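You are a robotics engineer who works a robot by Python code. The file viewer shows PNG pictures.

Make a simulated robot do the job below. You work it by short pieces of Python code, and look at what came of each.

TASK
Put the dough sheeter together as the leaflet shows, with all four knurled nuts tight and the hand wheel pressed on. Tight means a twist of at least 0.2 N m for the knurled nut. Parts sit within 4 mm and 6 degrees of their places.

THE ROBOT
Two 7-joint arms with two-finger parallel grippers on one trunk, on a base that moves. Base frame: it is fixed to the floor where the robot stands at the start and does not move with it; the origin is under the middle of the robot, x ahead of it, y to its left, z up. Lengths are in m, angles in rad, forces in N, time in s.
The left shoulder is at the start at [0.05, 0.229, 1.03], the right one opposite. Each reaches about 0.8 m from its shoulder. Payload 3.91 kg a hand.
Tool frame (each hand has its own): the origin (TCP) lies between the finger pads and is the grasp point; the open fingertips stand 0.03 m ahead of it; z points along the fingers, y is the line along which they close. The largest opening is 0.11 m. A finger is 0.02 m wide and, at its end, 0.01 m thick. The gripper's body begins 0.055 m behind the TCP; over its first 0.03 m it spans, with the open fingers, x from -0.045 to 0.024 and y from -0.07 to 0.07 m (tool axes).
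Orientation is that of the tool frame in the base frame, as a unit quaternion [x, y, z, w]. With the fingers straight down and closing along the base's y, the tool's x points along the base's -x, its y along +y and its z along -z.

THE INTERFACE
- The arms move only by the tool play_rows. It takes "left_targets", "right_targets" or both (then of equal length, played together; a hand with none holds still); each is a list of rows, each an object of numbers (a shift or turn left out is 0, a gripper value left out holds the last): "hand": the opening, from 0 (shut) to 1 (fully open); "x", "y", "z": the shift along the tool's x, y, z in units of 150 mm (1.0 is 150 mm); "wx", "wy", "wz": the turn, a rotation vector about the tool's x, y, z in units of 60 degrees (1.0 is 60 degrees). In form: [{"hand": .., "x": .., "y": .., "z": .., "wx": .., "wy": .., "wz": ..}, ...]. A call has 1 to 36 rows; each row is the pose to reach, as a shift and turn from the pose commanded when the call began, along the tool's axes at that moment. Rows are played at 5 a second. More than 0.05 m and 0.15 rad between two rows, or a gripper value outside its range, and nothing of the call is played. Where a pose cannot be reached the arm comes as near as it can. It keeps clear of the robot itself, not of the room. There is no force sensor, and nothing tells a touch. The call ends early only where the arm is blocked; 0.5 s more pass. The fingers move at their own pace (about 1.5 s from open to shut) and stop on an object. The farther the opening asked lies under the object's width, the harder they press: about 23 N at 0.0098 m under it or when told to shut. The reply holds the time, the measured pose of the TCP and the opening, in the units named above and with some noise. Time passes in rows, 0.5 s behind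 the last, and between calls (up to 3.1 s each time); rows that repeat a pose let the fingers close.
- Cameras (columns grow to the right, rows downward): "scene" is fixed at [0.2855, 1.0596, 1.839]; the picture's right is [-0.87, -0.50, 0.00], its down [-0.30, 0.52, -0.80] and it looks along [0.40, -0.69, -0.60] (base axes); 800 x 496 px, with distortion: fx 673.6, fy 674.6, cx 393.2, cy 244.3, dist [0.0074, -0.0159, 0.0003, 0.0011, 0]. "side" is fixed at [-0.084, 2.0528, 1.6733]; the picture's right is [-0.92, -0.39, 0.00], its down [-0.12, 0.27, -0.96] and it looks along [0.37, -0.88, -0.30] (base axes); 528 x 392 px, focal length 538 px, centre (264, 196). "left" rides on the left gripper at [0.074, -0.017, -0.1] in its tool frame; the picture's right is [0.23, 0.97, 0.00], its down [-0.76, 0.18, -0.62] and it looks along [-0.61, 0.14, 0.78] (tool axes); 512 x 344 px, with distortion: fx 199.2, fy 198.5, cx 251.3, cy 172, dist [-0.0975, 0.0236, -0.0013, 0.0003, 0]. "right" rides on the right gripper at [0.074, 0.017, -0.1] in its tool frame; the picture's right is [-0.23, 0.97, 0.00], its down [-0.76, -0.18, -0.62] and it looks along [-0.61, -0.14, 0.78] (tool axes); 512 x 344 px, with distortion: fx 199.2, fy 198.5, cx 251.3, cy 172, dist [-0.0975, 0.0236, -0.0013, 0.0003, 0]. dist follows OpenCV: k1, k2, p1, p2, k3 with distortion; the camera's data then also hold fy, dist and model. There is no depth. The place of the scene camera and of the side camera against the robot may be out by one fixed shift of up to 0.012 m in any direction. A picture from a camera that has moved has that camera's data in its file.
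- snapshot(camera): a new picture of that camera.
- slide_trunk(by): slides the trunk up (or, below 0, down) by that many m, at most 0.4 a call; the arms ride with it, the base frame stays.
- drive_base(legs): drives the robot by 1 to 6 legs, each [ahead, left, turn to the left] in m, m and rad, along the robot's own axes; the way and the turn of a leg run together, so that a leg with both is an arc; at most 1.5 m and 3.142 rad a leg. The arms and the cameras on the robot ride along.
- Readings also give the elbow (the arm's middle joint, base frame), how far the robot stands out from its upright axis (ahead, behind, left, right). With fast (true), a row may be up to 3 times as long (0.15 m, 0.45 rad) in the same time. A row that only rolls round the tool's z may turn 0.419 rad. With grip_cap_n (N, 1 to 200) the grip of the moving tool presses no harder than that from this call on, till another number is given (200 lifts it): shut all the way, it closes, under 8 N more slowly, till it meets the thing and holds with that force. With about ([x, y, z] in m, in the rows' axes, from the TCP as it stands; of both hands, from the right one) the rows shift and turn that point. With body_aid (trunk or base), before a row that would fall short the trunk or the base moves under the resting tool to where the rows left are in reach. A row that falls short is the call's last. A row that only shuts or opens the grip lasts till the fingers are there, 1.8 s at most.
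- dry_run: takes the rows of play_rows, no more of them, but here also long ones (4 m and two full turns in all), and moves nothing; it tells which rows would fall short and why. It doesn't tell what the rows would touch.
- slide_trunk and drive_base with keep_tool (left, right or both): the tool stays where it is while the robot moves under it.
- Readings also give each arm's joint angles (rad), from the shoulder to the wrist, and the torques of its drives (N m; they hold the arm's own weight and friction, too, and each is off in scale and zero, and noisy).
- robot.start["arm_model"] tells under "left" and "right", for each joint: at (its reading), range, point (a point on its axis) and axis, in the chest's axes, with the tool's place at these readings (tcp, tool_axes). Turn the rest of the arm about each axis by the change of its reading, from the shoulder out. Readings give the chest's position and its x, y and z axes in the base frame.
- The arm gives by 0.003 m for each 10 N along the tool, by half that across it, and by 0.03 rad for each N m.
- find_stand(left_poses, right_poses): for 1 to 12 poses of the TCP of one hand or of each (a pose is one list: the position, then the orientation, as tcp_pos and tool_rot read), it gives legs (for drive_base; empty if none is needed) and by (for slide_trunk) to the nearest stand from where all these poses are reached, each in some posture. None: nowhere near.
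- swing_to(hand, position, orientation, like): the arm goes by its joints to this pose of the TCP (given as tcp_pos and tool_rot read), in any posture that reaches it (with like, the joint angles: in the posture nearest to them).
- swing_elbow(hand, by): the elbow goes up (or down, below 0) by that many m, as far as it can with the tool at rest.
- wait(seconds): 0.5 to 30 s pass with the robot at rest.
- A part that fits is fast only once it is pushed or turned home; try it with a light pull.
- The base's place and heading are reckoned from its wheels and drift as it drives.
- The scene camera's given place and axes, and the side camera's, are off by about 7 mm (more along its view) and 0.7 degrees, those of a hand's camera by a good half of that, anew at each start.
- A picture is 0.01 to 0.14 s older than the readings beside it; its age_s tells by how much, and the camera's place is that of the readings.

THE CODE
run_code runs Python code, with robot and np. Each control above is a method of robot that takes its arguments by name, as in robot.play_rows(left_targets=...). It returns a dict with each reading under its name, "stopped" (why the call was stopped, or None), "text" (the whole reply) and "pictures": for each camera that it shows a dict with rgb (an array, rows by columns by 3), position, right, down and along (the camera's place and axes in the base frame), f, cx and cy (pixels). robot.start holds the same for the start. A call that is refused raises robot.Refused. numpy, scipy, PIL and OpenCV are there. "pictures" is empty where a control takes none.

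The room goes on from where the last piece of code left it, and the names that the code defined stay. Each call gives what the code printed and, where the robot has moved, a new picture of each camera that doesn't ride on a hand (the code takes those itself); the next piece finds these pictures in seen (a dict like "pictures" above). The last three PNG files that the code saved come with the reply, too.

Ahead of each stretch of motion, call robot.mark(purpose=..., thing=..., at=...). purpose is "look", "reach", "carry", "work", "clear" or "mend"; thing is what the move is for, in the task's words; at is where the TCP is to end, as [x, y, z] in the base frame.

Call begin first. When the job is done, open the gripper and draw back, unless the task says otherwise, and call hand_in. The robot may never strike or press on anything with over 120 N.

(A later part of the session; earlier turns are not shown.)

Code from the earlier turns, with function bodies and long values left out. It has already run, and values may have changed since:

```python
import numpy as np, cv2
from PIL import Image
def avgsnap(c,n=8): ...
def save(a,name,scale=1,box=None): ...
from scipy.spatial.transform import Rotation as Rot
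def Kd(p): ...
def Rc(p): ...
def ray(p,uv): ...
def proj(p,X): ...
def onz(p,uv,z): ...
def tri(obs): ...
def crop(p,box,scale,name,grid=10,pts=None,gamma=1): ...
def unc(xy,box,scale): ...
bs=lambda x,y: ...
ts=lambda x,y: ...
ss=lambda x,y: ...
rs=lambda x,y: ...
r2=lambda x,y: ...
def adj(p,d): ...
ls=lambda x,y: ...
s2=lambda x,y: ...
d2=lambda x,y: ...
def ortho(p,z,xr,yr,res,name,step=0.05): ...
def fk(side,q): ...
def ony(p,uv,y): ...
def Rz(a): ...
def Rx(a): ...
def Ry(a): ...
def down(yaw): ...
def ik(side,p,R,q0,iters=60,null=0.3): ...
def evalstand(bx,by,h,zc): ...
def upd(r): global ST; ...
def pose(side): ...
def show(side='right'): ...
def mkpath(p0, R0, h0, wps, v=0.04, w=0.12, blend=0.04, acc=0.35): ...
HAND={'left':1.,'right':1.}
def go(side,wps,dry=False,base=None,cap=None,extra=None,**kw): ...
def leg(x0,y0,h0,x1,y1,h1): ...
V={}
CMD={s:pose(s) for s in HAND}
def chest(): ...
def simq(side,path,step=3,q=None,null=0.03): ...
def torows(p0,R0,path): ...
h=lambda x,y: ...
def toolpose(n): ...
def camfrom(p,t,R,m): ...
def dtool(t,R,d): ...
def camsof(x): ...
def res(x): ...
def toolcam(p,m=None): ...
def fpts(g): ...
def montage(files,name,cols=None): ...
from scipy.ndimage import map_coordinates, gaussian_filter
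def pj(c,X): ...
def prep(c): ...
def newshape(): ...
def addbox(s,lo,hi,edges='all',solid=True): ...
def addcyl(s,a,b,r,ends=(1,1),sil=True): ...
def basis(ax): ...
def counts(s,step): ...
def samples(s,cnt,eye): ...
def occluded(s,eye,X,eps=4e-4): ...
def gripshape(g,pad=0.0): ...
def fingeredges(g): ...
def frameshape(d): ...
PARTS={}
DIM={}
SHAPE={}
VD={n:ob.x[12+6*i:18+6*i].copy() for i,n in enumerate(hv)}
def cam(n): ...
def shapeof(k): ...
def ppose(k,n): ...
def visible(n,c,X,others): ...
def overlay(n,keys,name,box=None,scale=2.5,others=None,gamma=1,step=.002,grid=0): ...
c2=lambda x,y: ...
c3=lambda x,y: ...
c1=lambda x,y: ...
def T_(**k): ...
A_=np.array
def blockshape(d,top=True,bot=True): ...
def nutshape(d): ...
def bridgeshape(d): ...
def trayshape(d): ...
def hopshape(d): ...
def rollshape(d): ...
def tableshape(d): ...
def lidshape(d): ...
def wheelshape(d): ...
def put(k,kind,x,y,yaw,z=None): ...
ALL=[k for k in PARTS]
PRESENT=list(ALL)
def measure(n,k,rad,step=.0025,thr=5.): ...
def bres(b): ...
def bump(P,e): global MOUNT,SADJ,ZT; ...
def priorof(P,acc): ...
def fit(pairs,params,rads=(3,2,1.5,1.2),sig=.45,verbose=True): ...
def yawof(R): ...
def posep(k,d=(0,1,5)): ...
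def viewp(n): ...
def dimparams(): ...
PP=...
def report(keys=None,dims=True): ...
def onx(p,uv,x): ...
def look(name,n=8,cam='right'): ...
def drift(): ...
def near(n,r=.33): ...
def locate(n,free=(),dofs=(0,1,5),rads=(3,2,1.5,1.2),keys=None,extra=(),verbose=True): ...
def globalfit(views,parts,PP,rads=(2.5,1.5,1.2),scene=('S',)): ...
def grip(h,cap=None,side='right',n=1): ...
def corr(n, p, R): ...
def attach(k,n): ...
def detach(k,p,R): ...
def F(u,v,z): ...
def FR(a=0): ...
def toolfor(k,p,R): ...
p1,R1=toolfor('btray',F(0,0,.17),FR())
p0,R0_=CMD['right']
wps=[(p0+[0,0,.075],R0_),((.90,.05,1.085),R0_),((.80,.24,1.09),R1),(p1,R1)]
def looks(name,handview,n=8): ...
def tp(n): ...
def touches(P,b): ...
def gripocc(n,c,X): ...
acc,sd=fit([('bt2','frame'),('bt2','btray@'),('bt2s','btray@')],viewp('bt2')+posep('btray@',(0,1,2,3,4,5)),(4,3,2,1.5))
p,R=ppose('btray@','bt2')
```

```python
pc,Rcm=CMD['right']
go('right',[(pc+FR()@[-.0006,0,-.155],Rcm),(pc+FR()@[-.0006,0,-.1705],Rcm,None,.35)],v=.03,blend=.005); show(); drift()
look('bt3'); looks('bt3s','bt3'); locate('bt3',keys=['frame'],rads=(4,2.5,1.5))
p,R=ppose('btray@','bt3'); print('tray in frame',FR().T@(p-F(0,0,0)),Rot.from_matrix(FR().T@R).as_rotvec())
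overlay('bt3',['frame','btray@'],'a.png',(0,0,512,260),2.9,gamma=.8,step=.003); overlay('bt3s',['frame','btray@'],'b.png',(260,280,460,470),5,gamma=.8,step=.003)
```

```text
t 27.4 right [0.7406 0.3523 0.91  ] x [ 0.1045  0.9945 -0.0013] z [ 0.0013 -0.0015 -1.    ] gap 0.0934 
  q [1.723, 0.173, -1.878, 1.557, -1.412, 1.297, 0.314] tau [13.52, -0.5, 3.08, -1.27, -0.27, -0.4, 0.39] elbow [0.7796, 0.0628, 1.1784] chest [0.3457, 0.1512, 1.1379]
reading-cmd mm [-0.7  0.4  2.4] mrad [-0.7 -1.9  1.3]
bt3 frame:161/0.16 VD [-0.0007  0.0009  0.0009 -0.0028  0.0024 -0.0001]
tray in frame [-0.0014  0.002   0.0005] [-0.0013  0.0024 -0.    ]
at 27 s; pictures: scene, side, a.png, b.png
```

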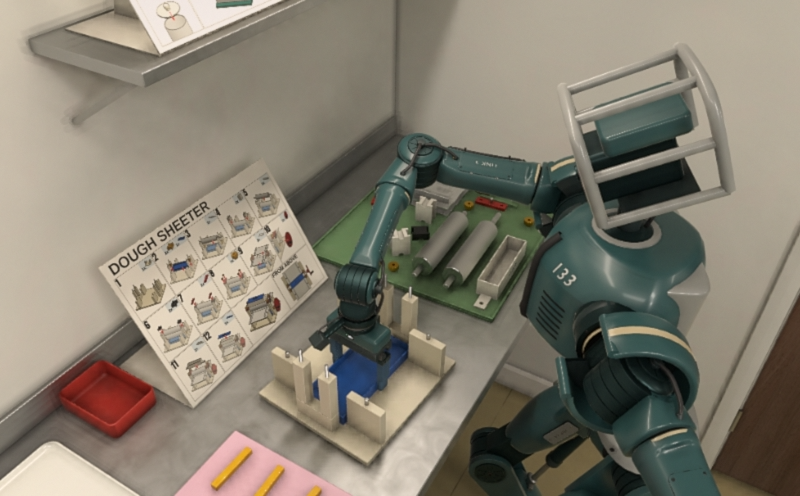

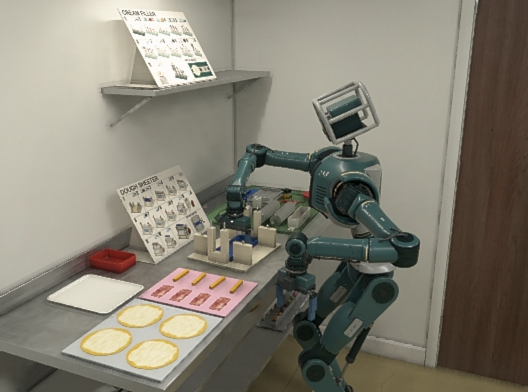

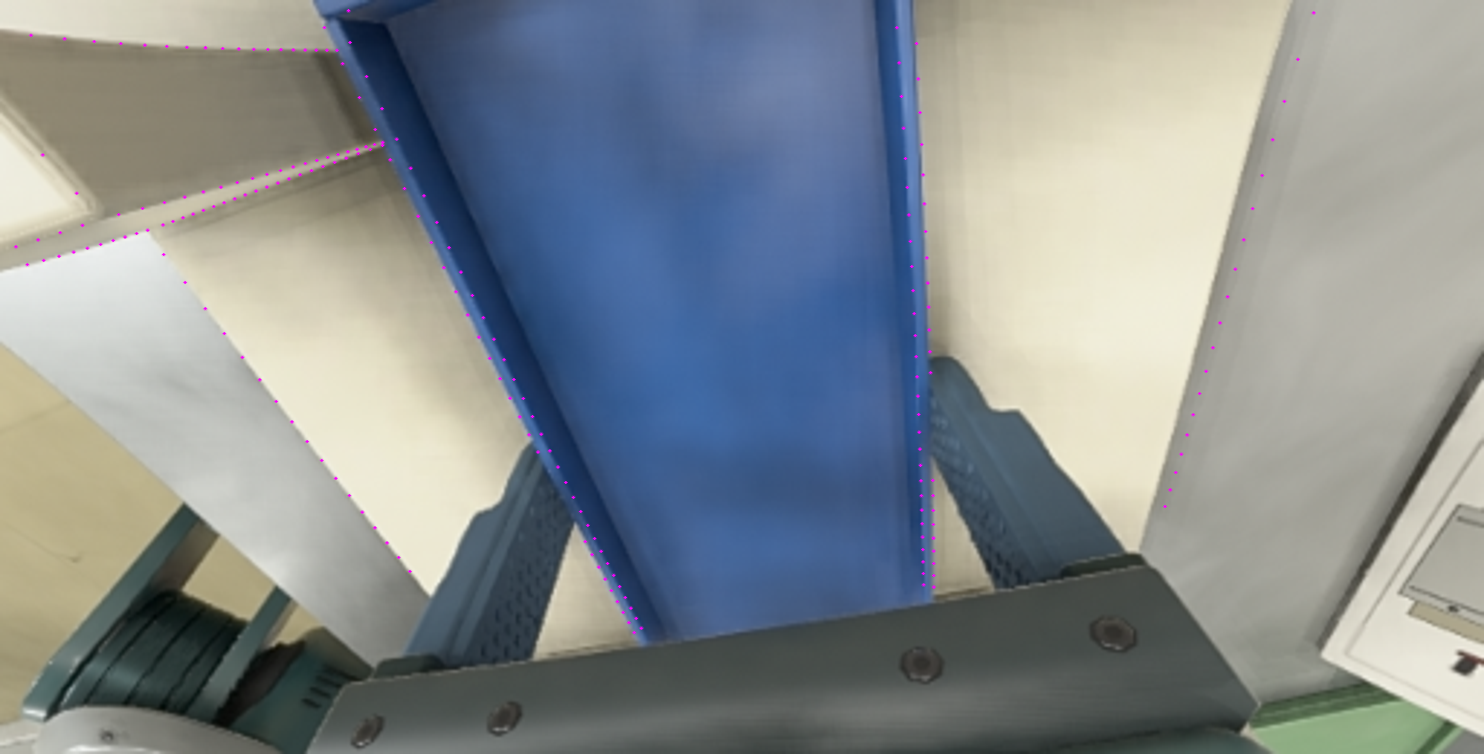

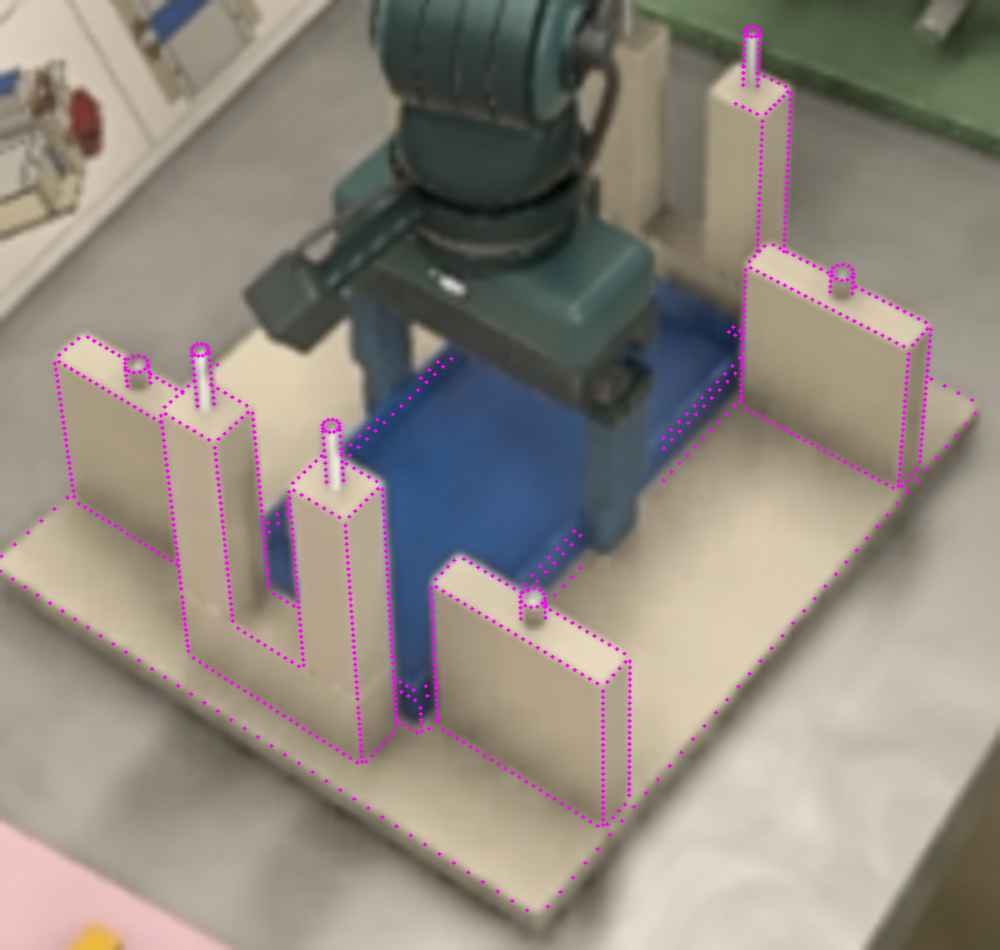

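```python
V['bt3']['sp']=(.002,.005); VD['bt3']=A_([0,0,.0025,0,0,0.])
acc,sd=fit([('bt3','frame'),('bt3s','btray@')],viewp('bt3'),(6,4,2.5,1.5)); print(sd)
p,R=ppose('btray@','bt3'); print('tray in frame',FR().T@(p-F(0,0,0)),Rot.from_matrix(FR().T@R).as_rotvec())
overlay('bt3',['frame','btray@'],'a.png',(0,0,512,260),2.9,gamma=.8,step=.003); overlay('bt3s',['frame','btray@'],'b.png',(300,330,420,440),9,gamma=.8,step=.003)
```

```text
bt3 frame:168/0.18 VD [ 0.0003  0.0006  0.0037 -0.0054 -0.0075 -0.0014]
bt3s btray@:94/0.49 VD None
[0.0002 0.0001 0.0001 0.0014 0.0014 0.0012]
tray in frame [-0.      0.0017  0.0033] [-0.0028 -0.0077 -0.0013]
at 27 s; pictures: a.png, b.png
```

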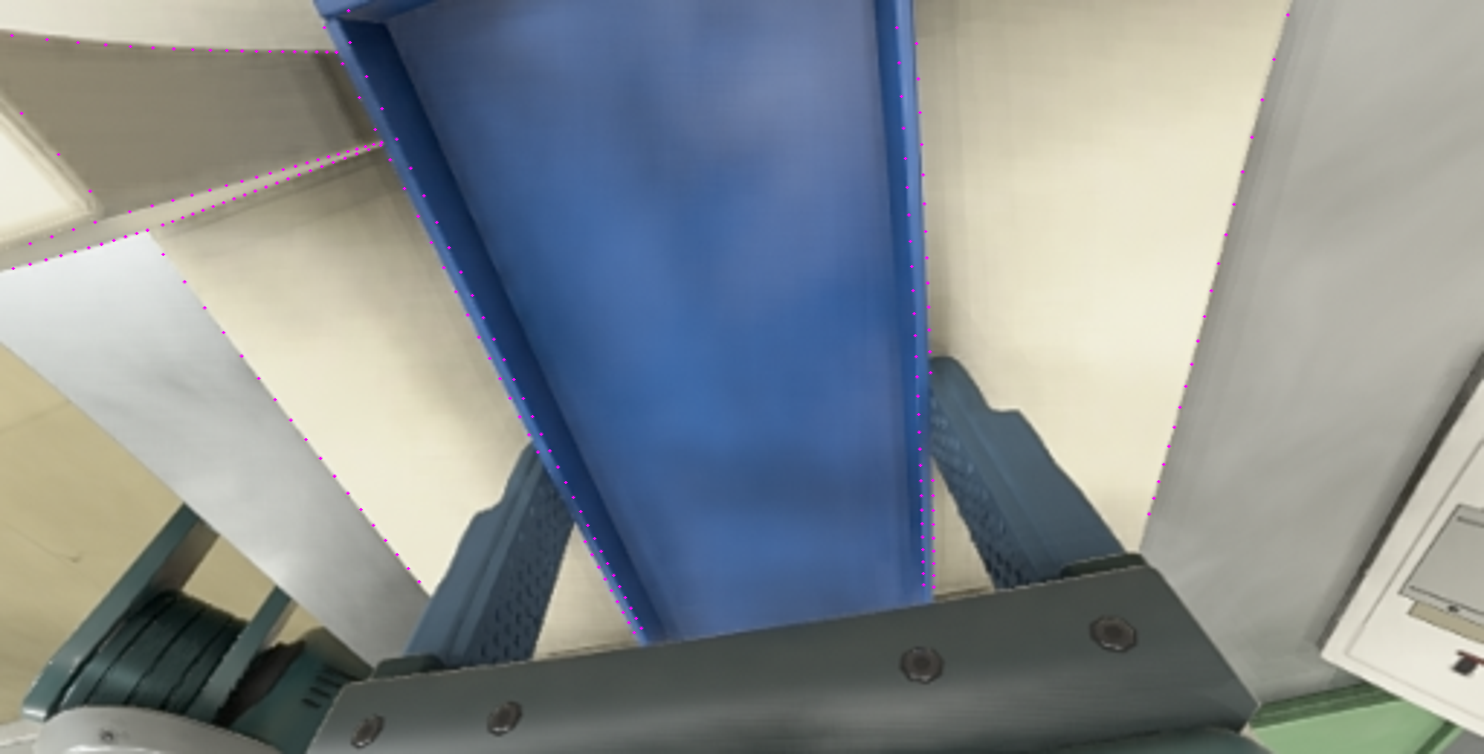

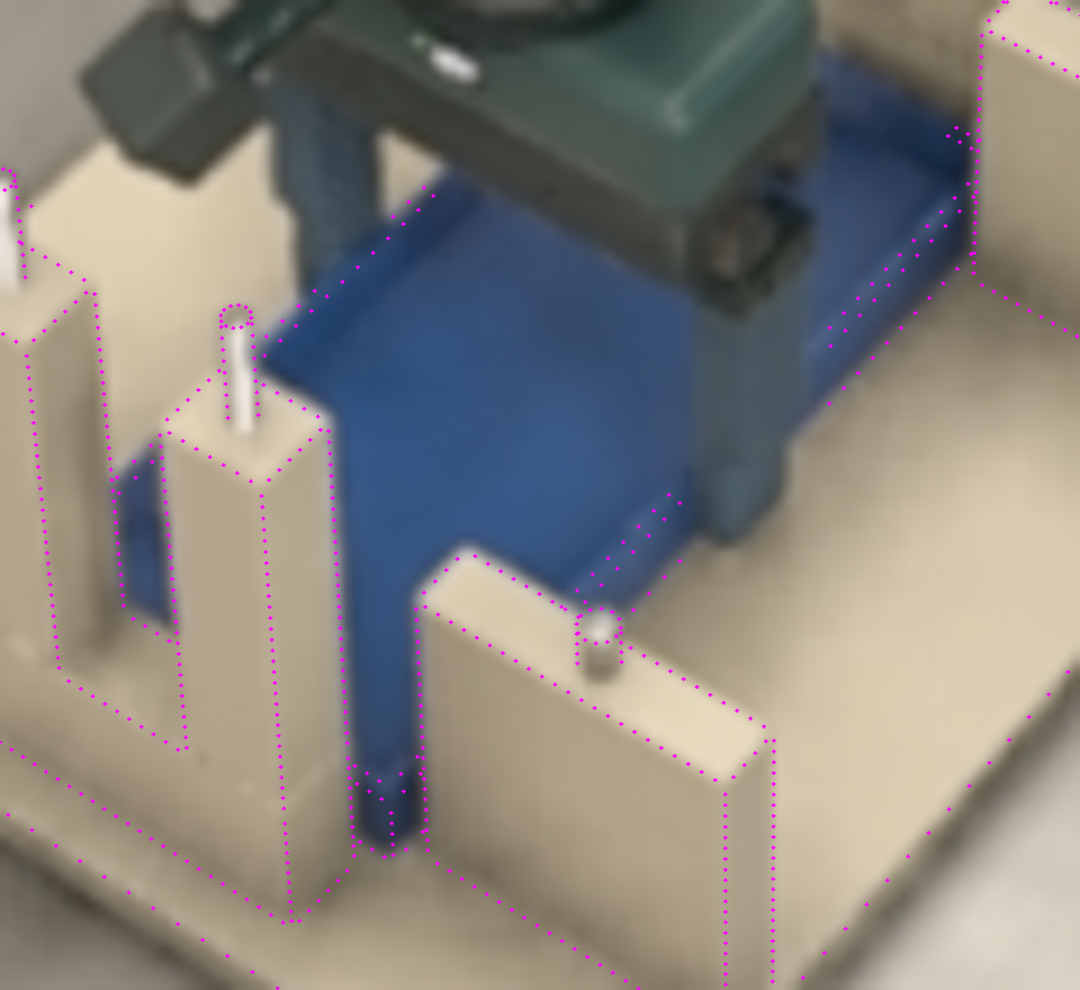

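```python
robot.mark(purpose='clear',thing='blue flour tray',at=[0.745,0.345,1.07])
pc,Rcm=CMD['right']
def seq(side,items,cap=None):
    # items: list of (p,R,hand) rows, played in one call
    p0,R0=CMD[side]; a={side+'_targets':torows(p0,R0,items)}
    if cap: a['grip_cap_n']=cap
    r=upd(robot.play_rows(**a))
    if r.get('stopped'): print(r['text']); CMD[side]=pose(side)
    else: CMD[side]=(items[-1][0],items[-1][1]); HAND[side]=items[-1][2]
    return r
def release_go(h,wps,side='right',up=0.,**kw):
    p0,R0=CMD[side]; p1=p0+[0,0,up]; pre=([(p1,R0,HAND[side])] if up else [])+[(p1,R0,h)]
    return seq(side,pre+mkpath(p1,R0,h,wps,**kw))
release_go(1.,[(pc+[0,0,.10],Rcm),(pc+[.004,-.01,.165],Rz(-.15)@Rcm,.8)],up=.002); show(); drift()
detach('btray',F(0,.001,.0025),FR())
look('f1'); looks('f1s','f1'); locate('f1',keys=['frame'],rads=(4,2.5,1.5)); overlay('f1',['frame','btray!'],'a.png',(0,0,512,260),2.9,gamma=1.2,step=.003)
```

```text
t 30.4 right [0.7445 0.3396 1.0729] x [ 0.2511  0.968  -0.0012] z [ 0.0012 -0.0016 -1.    ] gap 0.088 
  q [1.981, 0.225, -1.705, 1.52, -1.169, 1.559, 0.389] tau [15.15, 1.17, 3.79, -2.82, 0.05, -0.07, 0.2] elbow [0.7609, 0.0413, 1.2588] chest [0.3473, 0.1517, 1.1384]
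reading-cmd mm [-0.8 -2.3  0.3] mrad [-0.9 -1.9  2.2]
f1 frame:736/0.29 VD [ 0.0012 -0.0018  0.0009 -0.0011 -0.0044 -0.0014]
at 30 s; pictures: scene, side, a.png
```

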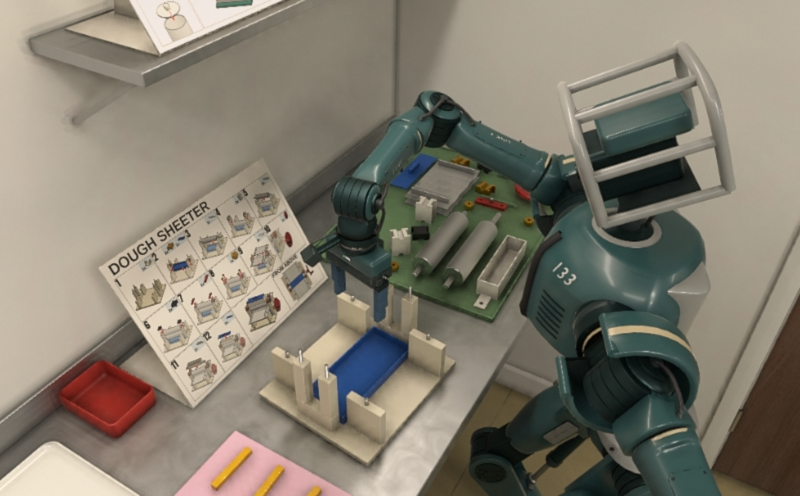

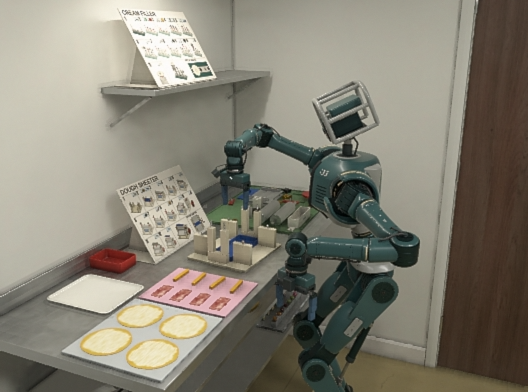

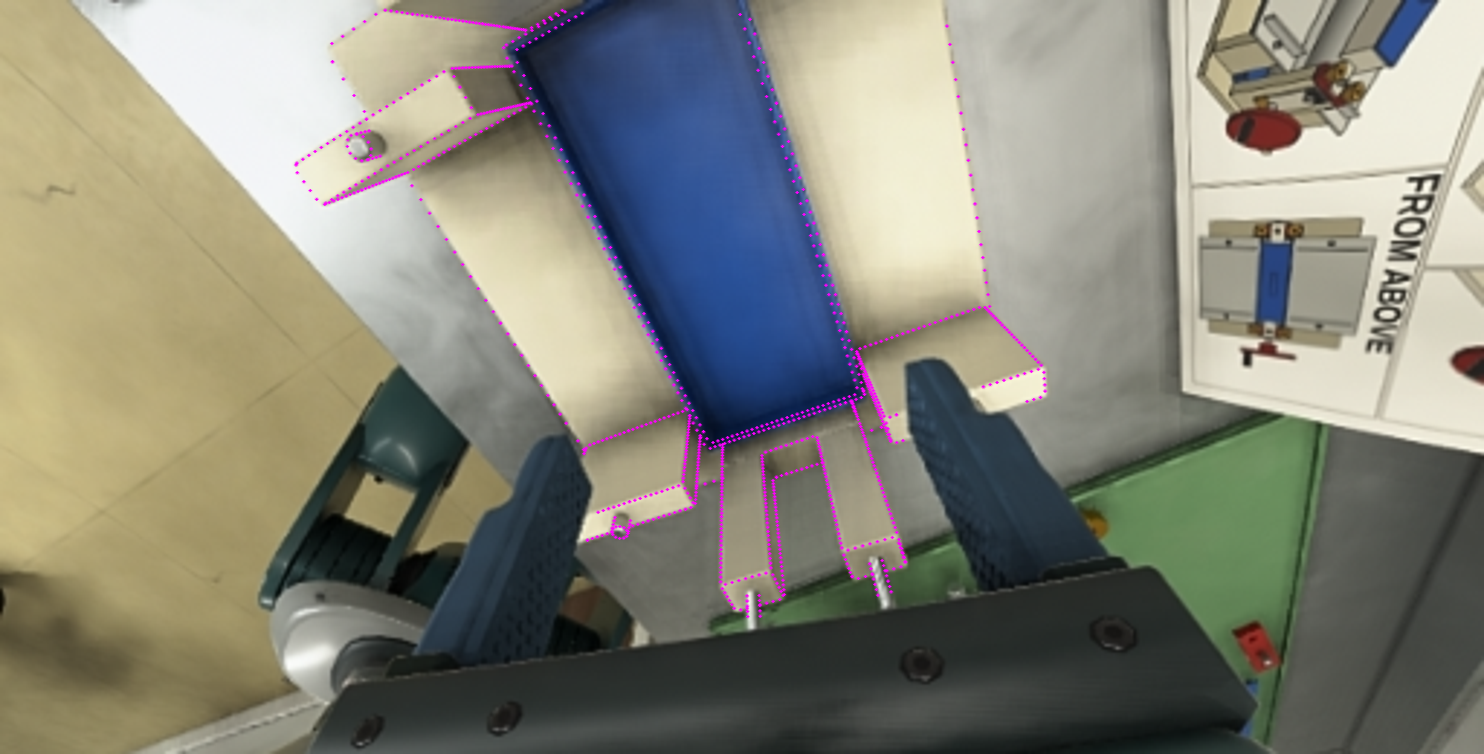

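```python
def frameshape(d):
    s=newshape(); A=np.array
    addbox(s,A([-d['pa'],-d['pb'],-d['pt']]),A([d['pa'],d['pb'],0]),'t')
    for sv in (-1,1):
        v0,v1=sv*(d['vp']-d['pv']),sv*(d['vp']+d['pv'])
        addbox(s,A([-d['us']-d['pu'],v0,0]),A([d['us']+d['pu'],v1,d['hs']]),'v')
        for v in (v0,v1): s['segs'].append(((-d['us']+d['pu'],v,d['hs']),(d['us']-d['pu'],v,d['hs'])))
        for su in (-1,1):
            addbox(s,A([su*(d['us']-d['pu']),v0,d['hs']]),A([su*(d['us']+d['pu']),v1,d['hp']]),'tv')
            addcyl(s,(su*d['us'],sv*d['vp'],d['hp']),(su*d['us'],sv*d['vp'],d['hp']+d['ls']),d['rs'],(0,1))
            addbox(s,A([su*d['w0'],sv*(d['vw']-d['wv']),0]),A([su*d['w1'],sv*(d['vw']+d['wv']),d['hw']]),'tv')
            addcyl(s,(su*d['up'],sv*d['vw'],d['hw']),(su*d['up'],sv*d['vw'],d['hw']+d['lp']),d['rp'],(0,1))
    return s
SHAPE['frame']=frameshape
PARTS['frame']['p'][2]+=.0025
for a in ('hs','hp','hw'): DIM['frame'][a]-=.0025
DIM['frame'].update(pa=.123,pb=.138,lp=.010)
views=['w0','w1','w2','w3','bt0','bt1','bt3','f1']
V['bt1']['parts']=[k for k in ALL if k!='btray']+['btray@']
G=[k for k in ALL if k!='btray']
PP=[p for p in PP if p[1]!=('btray',)]
globalfit(views,G,PP); report(G)
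overlay('f1',['frame'],'a.png',(90,0,380,230),5,gamma=1.4,step=.003,others=['frame','btray!'])
```

```text
w0 frame:624/0.22 white1:93/0.20 white2:85/0.19 black1:62/0.17 brass1:56/0.15 brass2:43/0.17 nutA:35/0.12 nutB:35/0.18 nutC:35/0.14 bridge1:87/0.13 bridge2:84/0.20 hopper:120/0.17 roll1:146/0.17 roll2:133/0.16 table1:212/0.26 table2:80/0.31 lid:70/0.11 fing:185/0.18 VD [-0.0008 -0.0007 -0.0002 -0.0022  0.0002 -0.0019]
w1 frame:556/0.15 white1:109/0.10 white2:107/0.20 black1:86/0.12 nutA:48/0.20 nutB:46/0.21 nutC:36/0.20 bridge1:11/0.13 bridge2:92/0.17 hopper:12/0.19 roll1:149/0.16 roll2:153/0.16 table1:150/0.29 table2:73/0.41 lid:85/0.10 fing:172/0.15 VD [-0.0006  0.0006  0.0002 -0.0003 -0.0004  0.0009]
w2 white1:170/0.09 white2:159/0.17 black1:114/0.22 nutB:9/0.34 nutD:44/0.23 bridge1:42/0.15 bridge2:123/0.14 hopper:170/0.12 roll1:117/0.09 roll2:78/0.16 table1:164/0.11 table2:115/0.13 lid:12/0.12 wheel:94/0.17 fing:193/0.27 VD [ 0.0007  0.0004 -0.001  -0.0004 -0.0024  0.    ]
w3 white2:100/0.18 black2:31/0.24 brass1:118/0.17 nutC:59/0.16 bridge1:148/0.08 hopper:197/0.18 roll1:116/0.12 roll2:110/0.22 table1:306/0.10 table2:38/0.08 lid:142/0.09 wheel:34/0.07 fing:166/0.20 VD [ 0.0007 -0.     -0.0003  0.0019 -0.0002 -0.001 ]
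bt0 white1:165/0.14 white2:36/0.27 black1:29/0.10 nutA:63/0.17 nutB:70/0.15 bridge2:48/0.17 hopper:128/0.37 roll1:44/0.08 roll2:113/0.15 fing:168/0.25 VD [-0.0004  0.0007  0.001   0.0017 -0.0018 -0.005 ]
bt1 white1:255/0.16 nutA:69/0.12 nutB:88/0.15 hopper:57/0.31 roll1:10/0.09 roll2:32/0.14 fing:112/0.28 VD [-0.0002 -0.0003 -0.0002  0.     -0.0007  0.0001]
bt3 frame:131/0.11 fing:112/0.26 VD [-0.0006  0.0014  0.002  -0.0027 -0.0071  0.0009]
f1 frame:662/0.20 roll2:3/0.23 fing:171/0.17 VD [ 0.0006 -0.0009  0.0001 -0.0017 -0.0024 -0.0013]
S frame:964/0.24 white1:111/0.25 white2:102/0.28 black1:65/0.28 black2:55/0.30 brass1:69/0.28 brass2:54/0.29 nutA:43/0.28 nutB:43/0.27 nutC:38/0.25 nutD:36/0.31 bridge1:102/0.18 bridge2:102/0.18 hopper:290/0.38 roll1:155/0.17 roll2:138/0.24 table1:260/0.40 table2:108/0.32 lid:102/0.12 wheel:113/0.26 VD None
MOUNT [ 0.0041  0.0001  0.0001  0.0003 -0.0019  0.0035] [0.0002 0.0002 0.0002 0.0007 0.001  0.0011] SADJ [-0.0037  0.0025 -0.0102 -0.0019  0.0144 -0.0098] dg [np.float64(0.5), np.float64(0.51), np.float64(0.29), np.float64(0.46), np.float64(0.24), np.float64(0.24), np.float64(0.42), np.float64(0.54)]
   frame [0.7407 0.3519 0.8727] yaw -6.14
  white1 [ 0.8644 -0.0233  0.8674] yaw 40.90
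  white2 [ 0.8723 -0.1683  0.8674] yaw 6.26
  black1 [ 0.85   -0.0977  0.8674] yaw 33.72
  black2 [ 0.8357 -0.4628  0.8674] yaw -25.31
  brass1 [ 0.7939 -0.3551  0.8674] yaw -9.73
  brass2 [ 0.9057 -0.4424  0.8674] yaw -11.82
    nutA [0.8433 0.0438 0.8674] yaw 0.00
    nutB [0.8836 0.0607 0.8674] yaw 0.00
    nutC [ 0.7985 -0.2635  0.8674] yaw 0.00
    nutD [ 0.6431 -0.2731  0.8674] yaw 0.00
 bridge1 [ 0.7558 -0.3053  0.8674] yaw 2.62
 bridge2 [ 1.0199 -0.1918  0.8674] yaw -73.67
  hopper [ 0.6302 -0.0679  0.8674] yaw 1.48
   roll1 [ 0.7089 -0.0735  0.8908] yaw 0.94
   roll2 [ 0.7837 -0.0725  0.8908] yaw 0.94
  table1 [ 0.8925 -0.3051  0.8867] yaw 0.91
  table2 [ 0.8926 -0.3075  0.8674] yaw 0.90
     lid [ 1.0004 -0.3471  0.8674] yaw 0.99
   wheel [ 0.6728 -0.3996  0.8674] yaw -160.98
frame {'pa': 123.8, 'pb': 139.4, 'pt': 10.0, 'vp': 118.1, 'pv': 9.4, 'us': 27.8, 'pu': 11.8, 'hs': 33.5, 'hp': 125.5, 'ls': 27.8, 'rs': 2.7, 'w0': 50.3, 'w1': 121.5, 'vw': 91.8, 'wv': 7.5, 'hw': 74.9, 'up': 88.0, 'lp': 12.3, 'rp': 4.0}
white {'a': 21.0, 'b': 16.0, 'c': 15.2, 'f': 10.8, 'H': 51.3, 'g': 6.6}
brass {'a': 21.0, 'b': 16.0, 'c': 15.2, 'f': 10.8, 'H': 19.2, 'g': 6.6}
black {'a': 21.0, 'b': 16.0, 'c': 15.2, 'f': 10.8, 'H': 18.5, 'g': 6.6}
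nut {'r': 11.5, 'H': 14.3, 'rh': 3.2}
bridge {'a': 39.8, 'b': 11.1, 'H': 7.5, 'lp': 12.2, 'rp': 3.5, 'us': 27.7, 'rh': 3.2}
btray {'a': 47.0, 'b': 103.7, 'H': 17.5, 't': 3.0}
hopper {'a': 23.9, 'b': 89.8, 'H': 37.7, 't': 3.0, 'ta': 12.0, 'tb': 131.7, 'tt': 2.7, 'vh': 118.1, 'rh': 4.4}
roll1 {'b': 100.1, 'r': 25.0, 'l1': 136.1, 'l2': 171.1, 'rs': 5.9}
roll2 {'b': 100.1, 'r': 25.0, 'l1': 136.1, 'l2': 135.9, 'rs': 5.9}
table {'a': 59.6, 'b': 104.5, 'H': 3.0, 'r0': -51.7, 'r1': 52.1, 'vr': 81.6, 'tr': 1.5, 'hr': 12.7, 'uh': -0.0, 'vh': 90.6, 'rh': 4.9}
lid {'a': 25.8, 'b': 91.9, 'z0': 5.0, 'H': 6.0, 'ha': 5.6, 'hb': 25.0, 'hh': 15.4}
wheel {'z0': 21.0, 'z1': 27.9, 'r': 54.7, 'e': 40.4, 'z2': 68.2, 'rh': 8.4, 'rb': 14.0}
at 30 s; pictures: a.png
```

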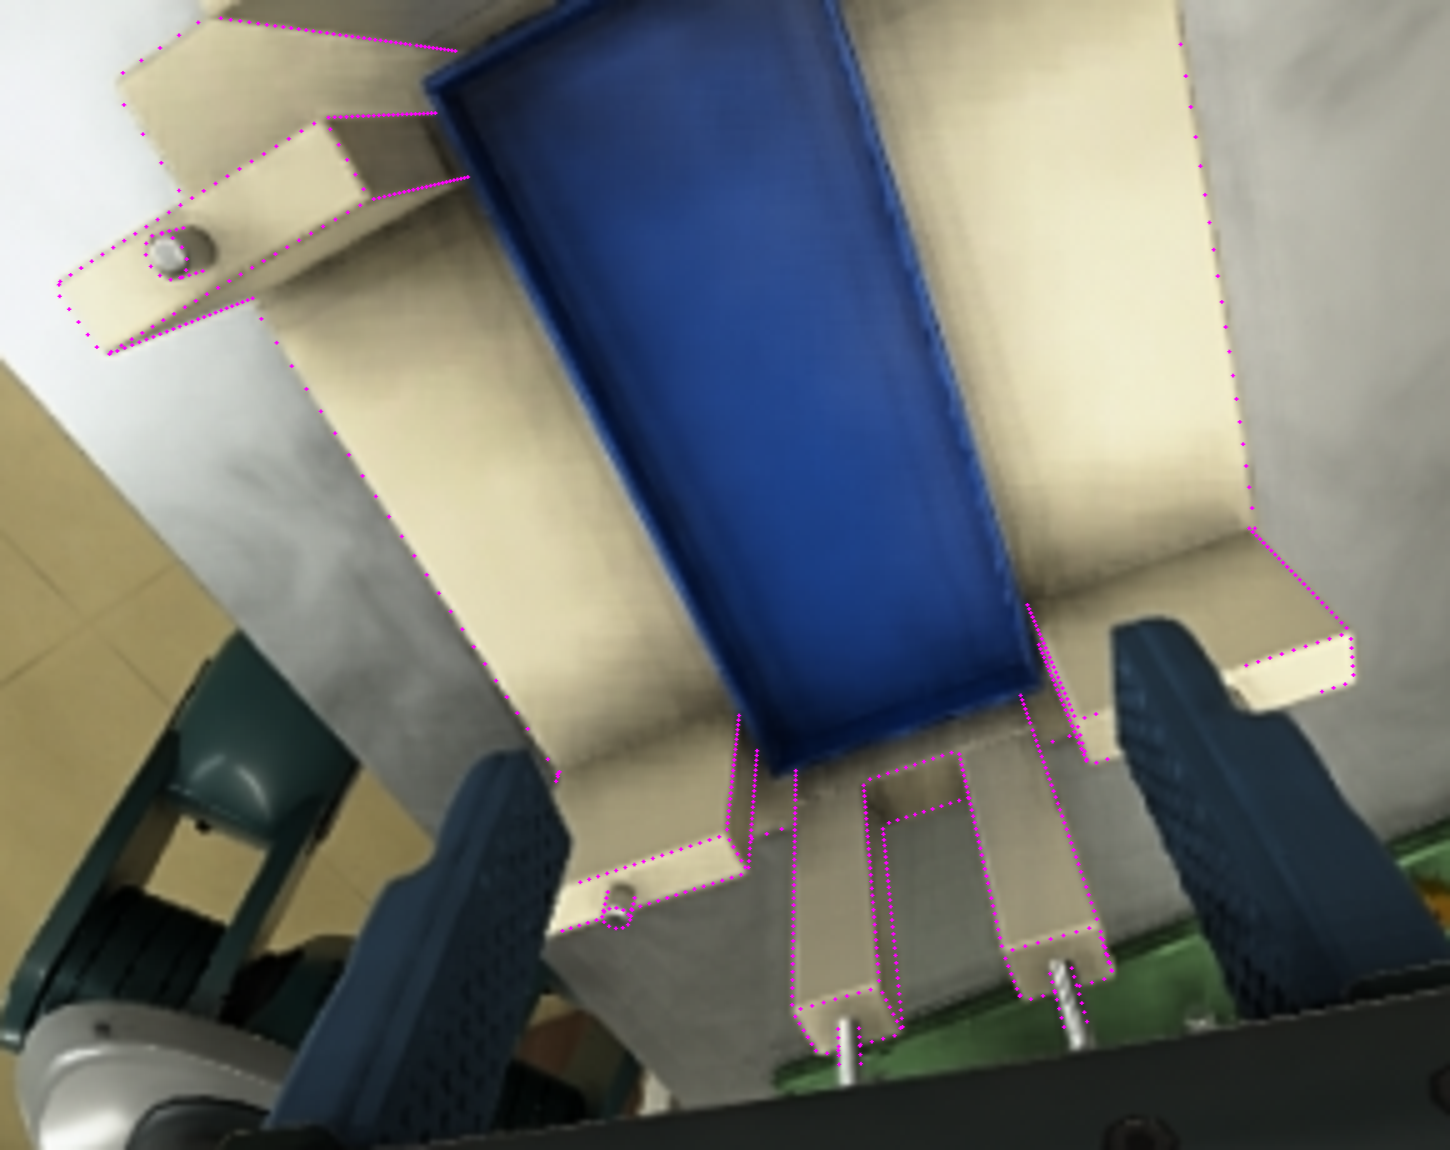

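```python
def btshape(d):
    s=trayshape(d); s['segs']=[sg for sg in s['segs'] if min(sg[0][2],sg[1][2])>1e-6]; return s
SHAPE['btray']=btshape; DIM['btray'].update(a=.0468,b=.1037,H=.016,t=.004); PARTS['btray']['p'][2]=.8675
PARTS['btray!']['p']=F(0,.001,.001); PARTS['btray!']['R']=FR()
prs=[(n,'btray') for n in ('w0','w1','w2','bt0','S')]+[('f1','btray!'),('f1s','btray!')]
acc,sd=fit(prs,posep('btray')+posep('btray!',range(6))+[('dim',('btray',),a) for a in 'abHt'],(2,1.5,1.2,1.2))
print(DIM['btray'],sd); P=PARTS['btray!']; print(PARTS['btray']['p'],'in frame',FR().T@(P['p']-F(0,0,0)),Rot.from_matrix(FR().T@P['R']).as_rotvec())
overlay('f1',['btray!'],'a.png',(150,0,310,165),7,gamma=.7,step=.004,others=['frame','btray!']); overlay('f1s',['btray!'],'b.png',(300,315,420,435),9,gamma=.8,step=.005,others=['frame','btray!'])
crop(V['bt3'],(60,0,180,90),10,'c.png')
```

```text
w0 btray:152/0.55 VD [-0.0008 -0.0007 -0.0002 -0.0022  0.0002 -0.0019]
w1 btray:155/0.52 VD [-0.0006  0.0006  0.0002 -0.0003 -0.0004  0.0009]
w2 btray:232/0.14 VD [ 0.0007  0.0004 -0.001  -0.0004 -0.0024  0.    ]
bt0 btray:260/0.18 VD [-0.0004  0.0007  0.001   0.0017 -0.0018 -0.005 ]
S btray:222/0.57 VD None
f1 btray!:216/0.26 VD [ 0.0006 -0.0009  0.0001 -0.0017 -0.0024 -0.0013]
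f1s btray!:165/0.58 VD None
{'a': np.float64(0.0468185267853818), 'b': np.float64(0.10367715676409299), 'H': np.float64(0.017844957360597418), 't': np.float64(0.0026045310884167555)} [0.0001 0.0001 0.0009 0.0002 0.0002 0.0005 0.0074 0.0139 0.0025 0.0001 0.0001 0.0002 0.0001]
[ 0.9627 -0.0279  0.8675] in frame [0.0011 0.0004 0.0045] [-0.012  -0.0044 -0.0025]
at 30 s; pictures: a.png, b.png, c.png
```

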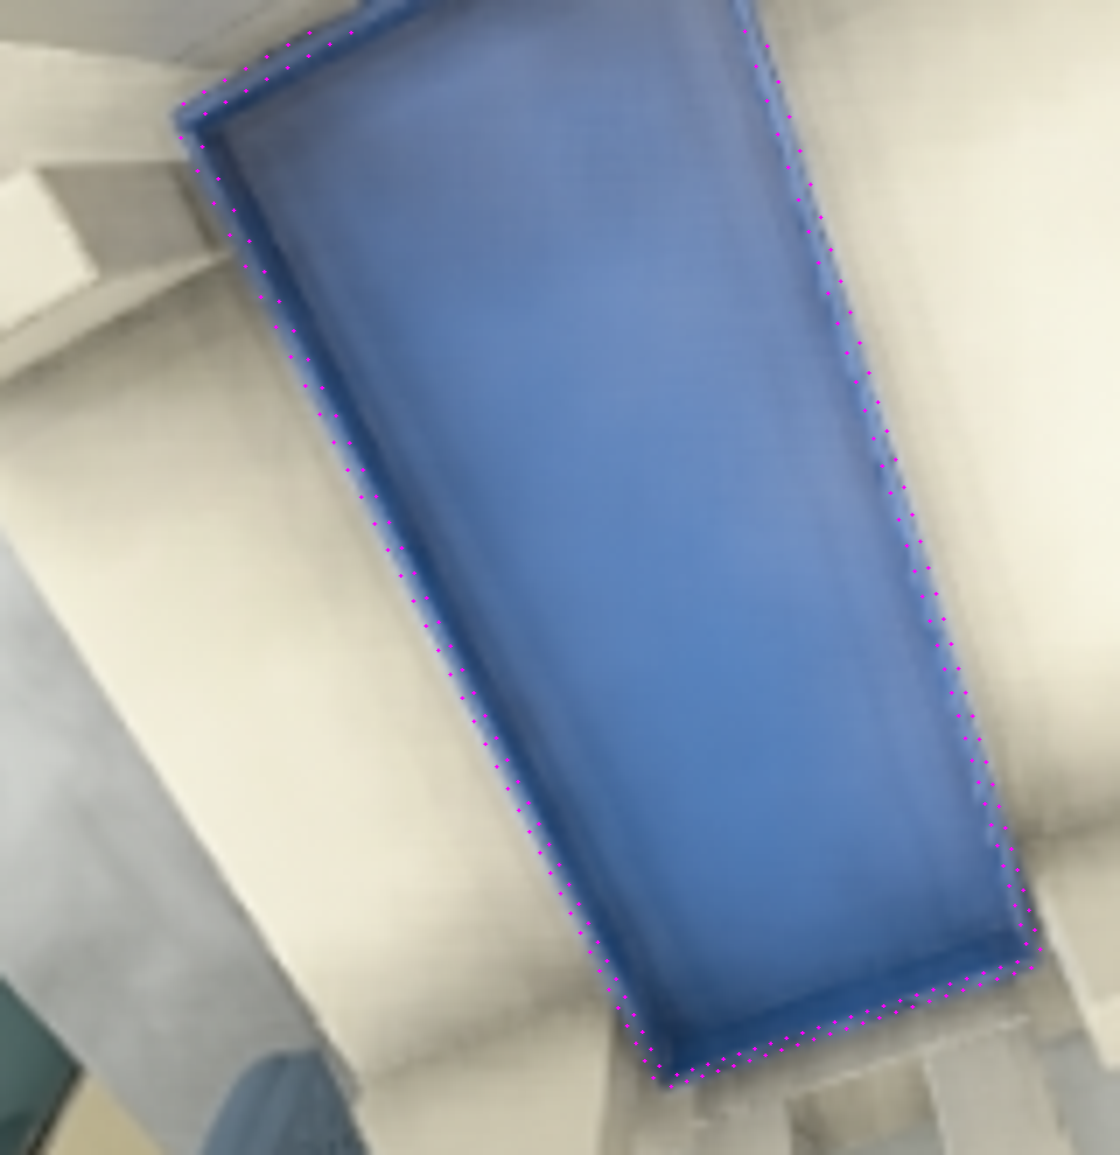

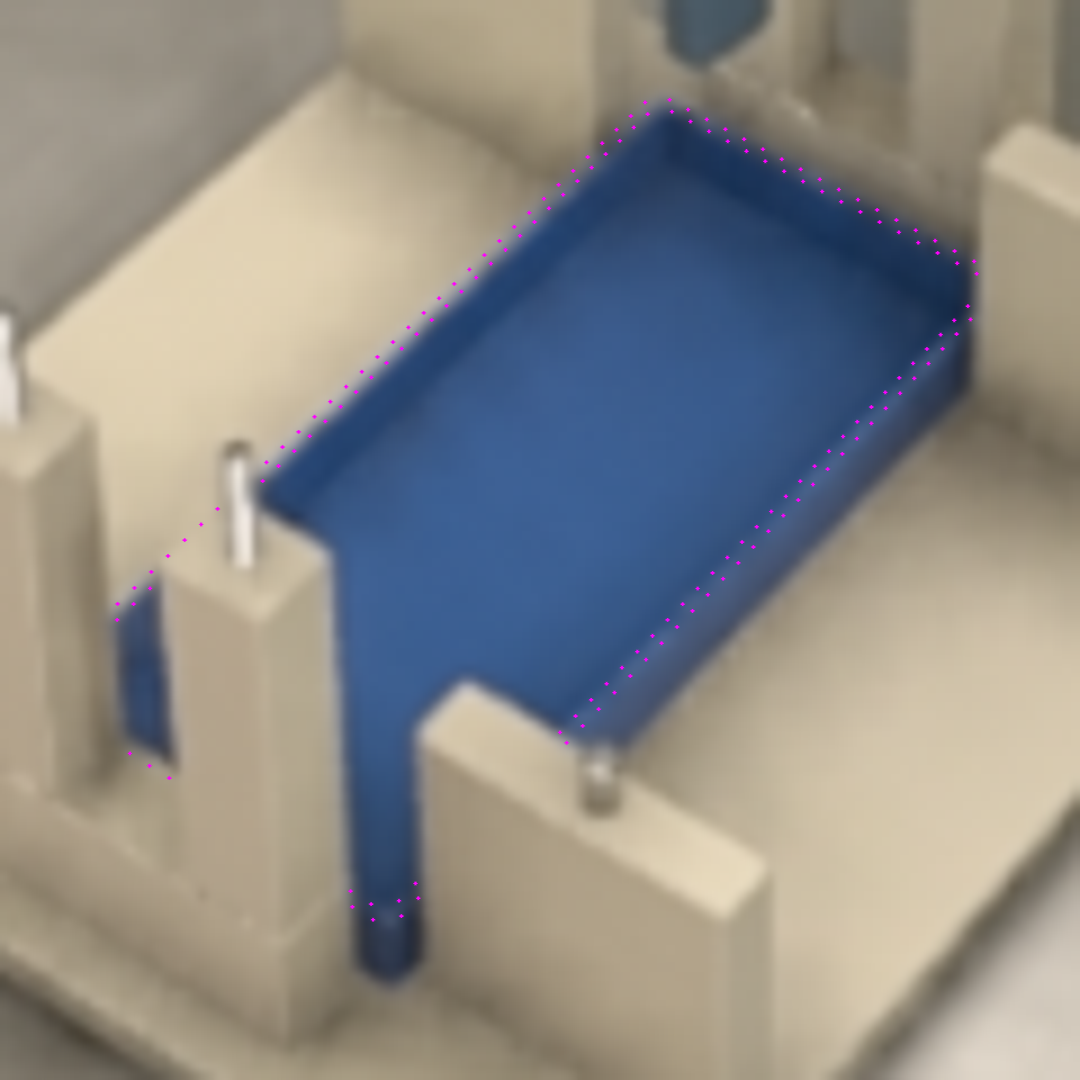

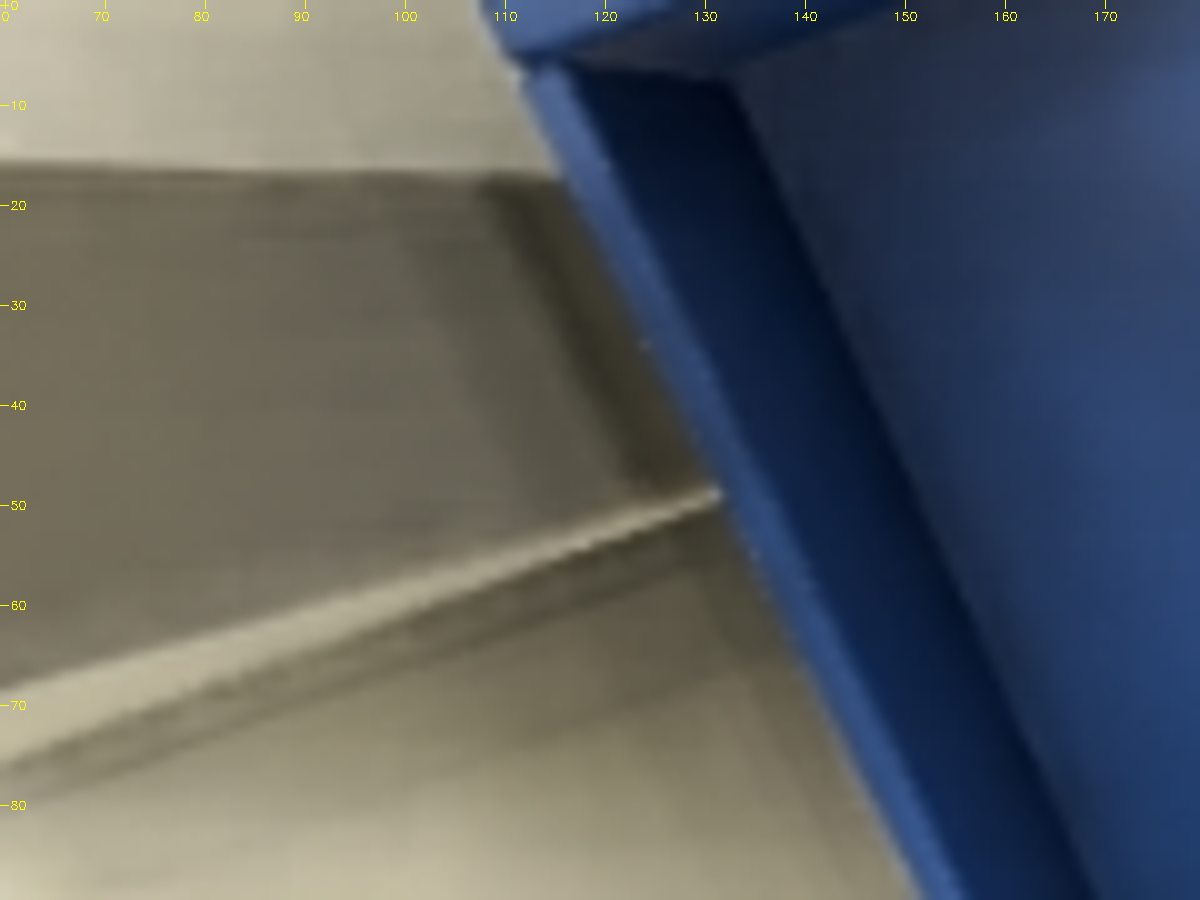

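```python
def outershape(d):
    s=trayshape(d); s['segs']=s['segs'][:12]; return s
SHAPE['btray']=outershape; DIM['btray'].update(a=.0468,b=.1037,H=.016)
PARTS['btray!']['p']=F(0,.001,.001); PARTS['btray!']['R']=FR()
acc,sd=fit(prs,posep('btray')+posep('btray!',range(6))+[('dim',('btray',),a) for a in 'abH'],(2,1.5,1.2,1.2))
print(DIM['btray'],sd); P=PARTS['btray!']; print(PARTS['btray']['p'],'in frame',FR().T@(P['p']-F(0,0,0)),Rot.from_matrix(FR().T@P['R']).as_rotvec())
overlay('f1',['btray!'],'/tmp/c/1.bmp',(150,0,310,165),5,gamma=.7,step=.004,others=['frame','btray!']); overlay('f1s',['btray!'],'/tmp/c/2.bmp',(300,315,420,435),6.8,gamma=.8,step=.005,others=['frame','btray!']); montage(['/tmp/c/1.bmp','/tmp/c/2.bmp'],'a.png')
```

```text
w0 btray:130/0.25 VD [-0.0008 -0.0007 -0.0002 -0.0022  0.0002 -0.0019]
w1 btray:139/0.45 VD [-0.0006  0.0006  0.0002 -0.0003 -0.0004  0.0009]
w2 btray:164/0.23 VD [ 0.0007  0.0004 -0.001  -0.0004 -0.0024  0.    ]
bt0 btray:133/0.14 VD [-0.0004  0.0007  0.001   0.0017 -0.0018 -0.005 ]
S btray:173/0.29 VD None
f1 btray!:107/0.24 VD [ 0.0006 -0.0009  0.0001 -0.0017 -0.0024 -0.0013]
f1s btray!:105/0.57 VD None
{'a': np.float64(0.046979857436223044), 'b': np.float64(0.10235282065480747), 'H': np.float64(0.017520930159636197), 't': np.float64(0.0026045310884167555)} [0.0001 0.0001 0.0011 0.0002 0.0003 0.0004 0.0084 0.0133 0.0028 0.0001 0.0001 0.0002]
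[ 0.9626 -0.0266  0.8675] in frame [0.0011 0.0019 0.0013] [-0.057  -0.0057 -0.0106]
at 30 s; pictures: a.png
```

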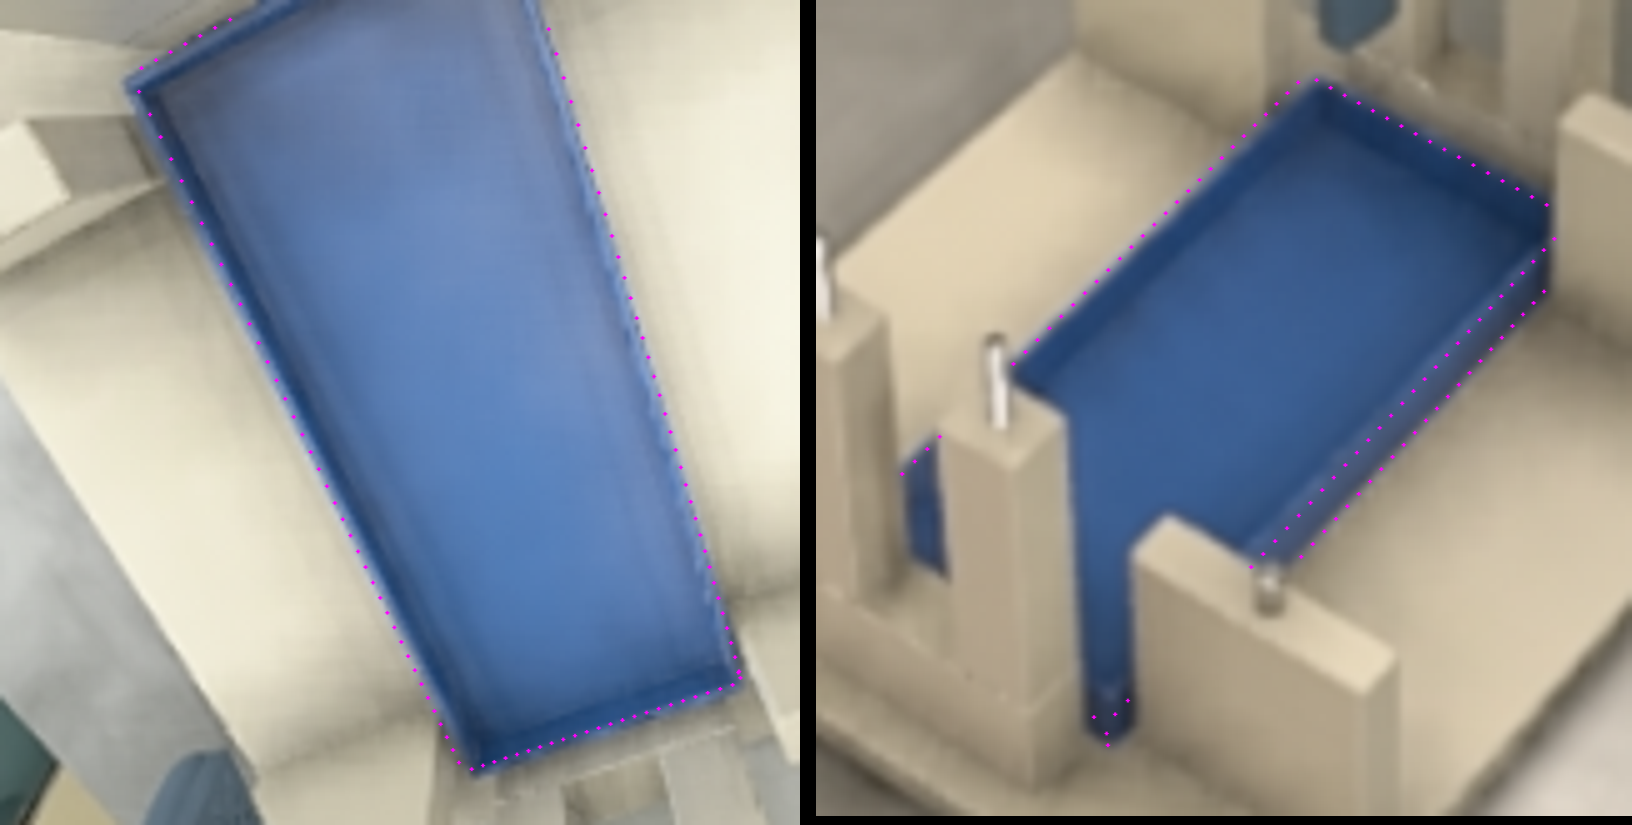

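```python
_measure=measure
def measure(n,k,rad,**kw):
    if k!='fing' and PARTS[k]['kind'] in('btray','lid'):
        a=V[n]['rgb'].astype(float); b=np.clip((a[...,2]-a[...,0]+8),0,45)*4
        old=V[n].pop('sm',None); V[n]['sm']=np.stack([gaussian_filter(b,.45),0*b,0*b]); r=_measure(n,k,rad,thr=25.)
        V[n].pop('sm')
        if old is not None: V[n]['sm']=old
        return r
    return _measure(n,k,rad,**kw)
DIM['btray'].update(a=.046,b=.103,H=.016)
PARTS['btray!']['p']=F(0,.001,.002); PARTS['btray!']['R']=FR()
acc,sd=fit(prs,posep('btray')+posep('btray!',range(6))+[('dim',('btray',),a) for a in 'abH'],(2,1.5,1.2,1.2))
print(DIM['btray'],sd); P=PARTS['btray!']; print(PARTS['btray']['p'],'in frame',FR().T@(P['p']-F(0,0,0)),Rot.from_matrix(FR().T@P['R']).as_rotvec())
overlay('f1',['btray!'],'/tmp/c/1.bmp',(150,0,310,165),5,gamma=.7,step=.004,others=['frame','btray!']); overlay('f1s',['btray!'],'/tmp/c/2.bmp',(300,315,420,435),6.8,gamma=.8,step=.005,others=['frame','btray!']); montage(['/tmp/c/1.bmp','/tmp/c/2.bmp'],'a.png')
```

```text
w0 btray:102/0.39 VD [-0.0008 -0.0007 -0.0002 -0.0022  0.0002 -0.0019]
w1 btray:97/0.27 VD [-0.0006  0.0006  0.0002 -0.0003 -0.0004  0.0009]
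w2 btray:125/0.13 VD [ 0.0007  0.0004 -0.001  -0.0004 -0.0024  0.    ]
bt0 btray:128/0.17 VD [-0.0004  0.0007  0.001   0.0017 -0.0018 -0.005 ]
S btray:124/0.09 VD None
f1 btray!:116/0.12 VD [ 0.0006 -0.0009  0.0001 -0.0017 -0.0024 -0.0013]
f1s btray!:83/0.20 VD None
{'a': np.float64(0.04751063002063801), 'b': np.float64(0.10547273510814562), 'H': np.float64(0.01939732322000183), 't': np.float64(0.0026045310884167555)} [0.0001 0.0001 0.0011 0.0002 0.0002 0.0004 0.0062 0.0106 0.002  0.0001 0.0001 0.0002]
[ 0.9629 -0.0264  0.8675] in frame [ 0.0007 -0.001   0.0003] [ 0.0005  0.0082 -0.0025]
at 30 s; pictures: a.png
```

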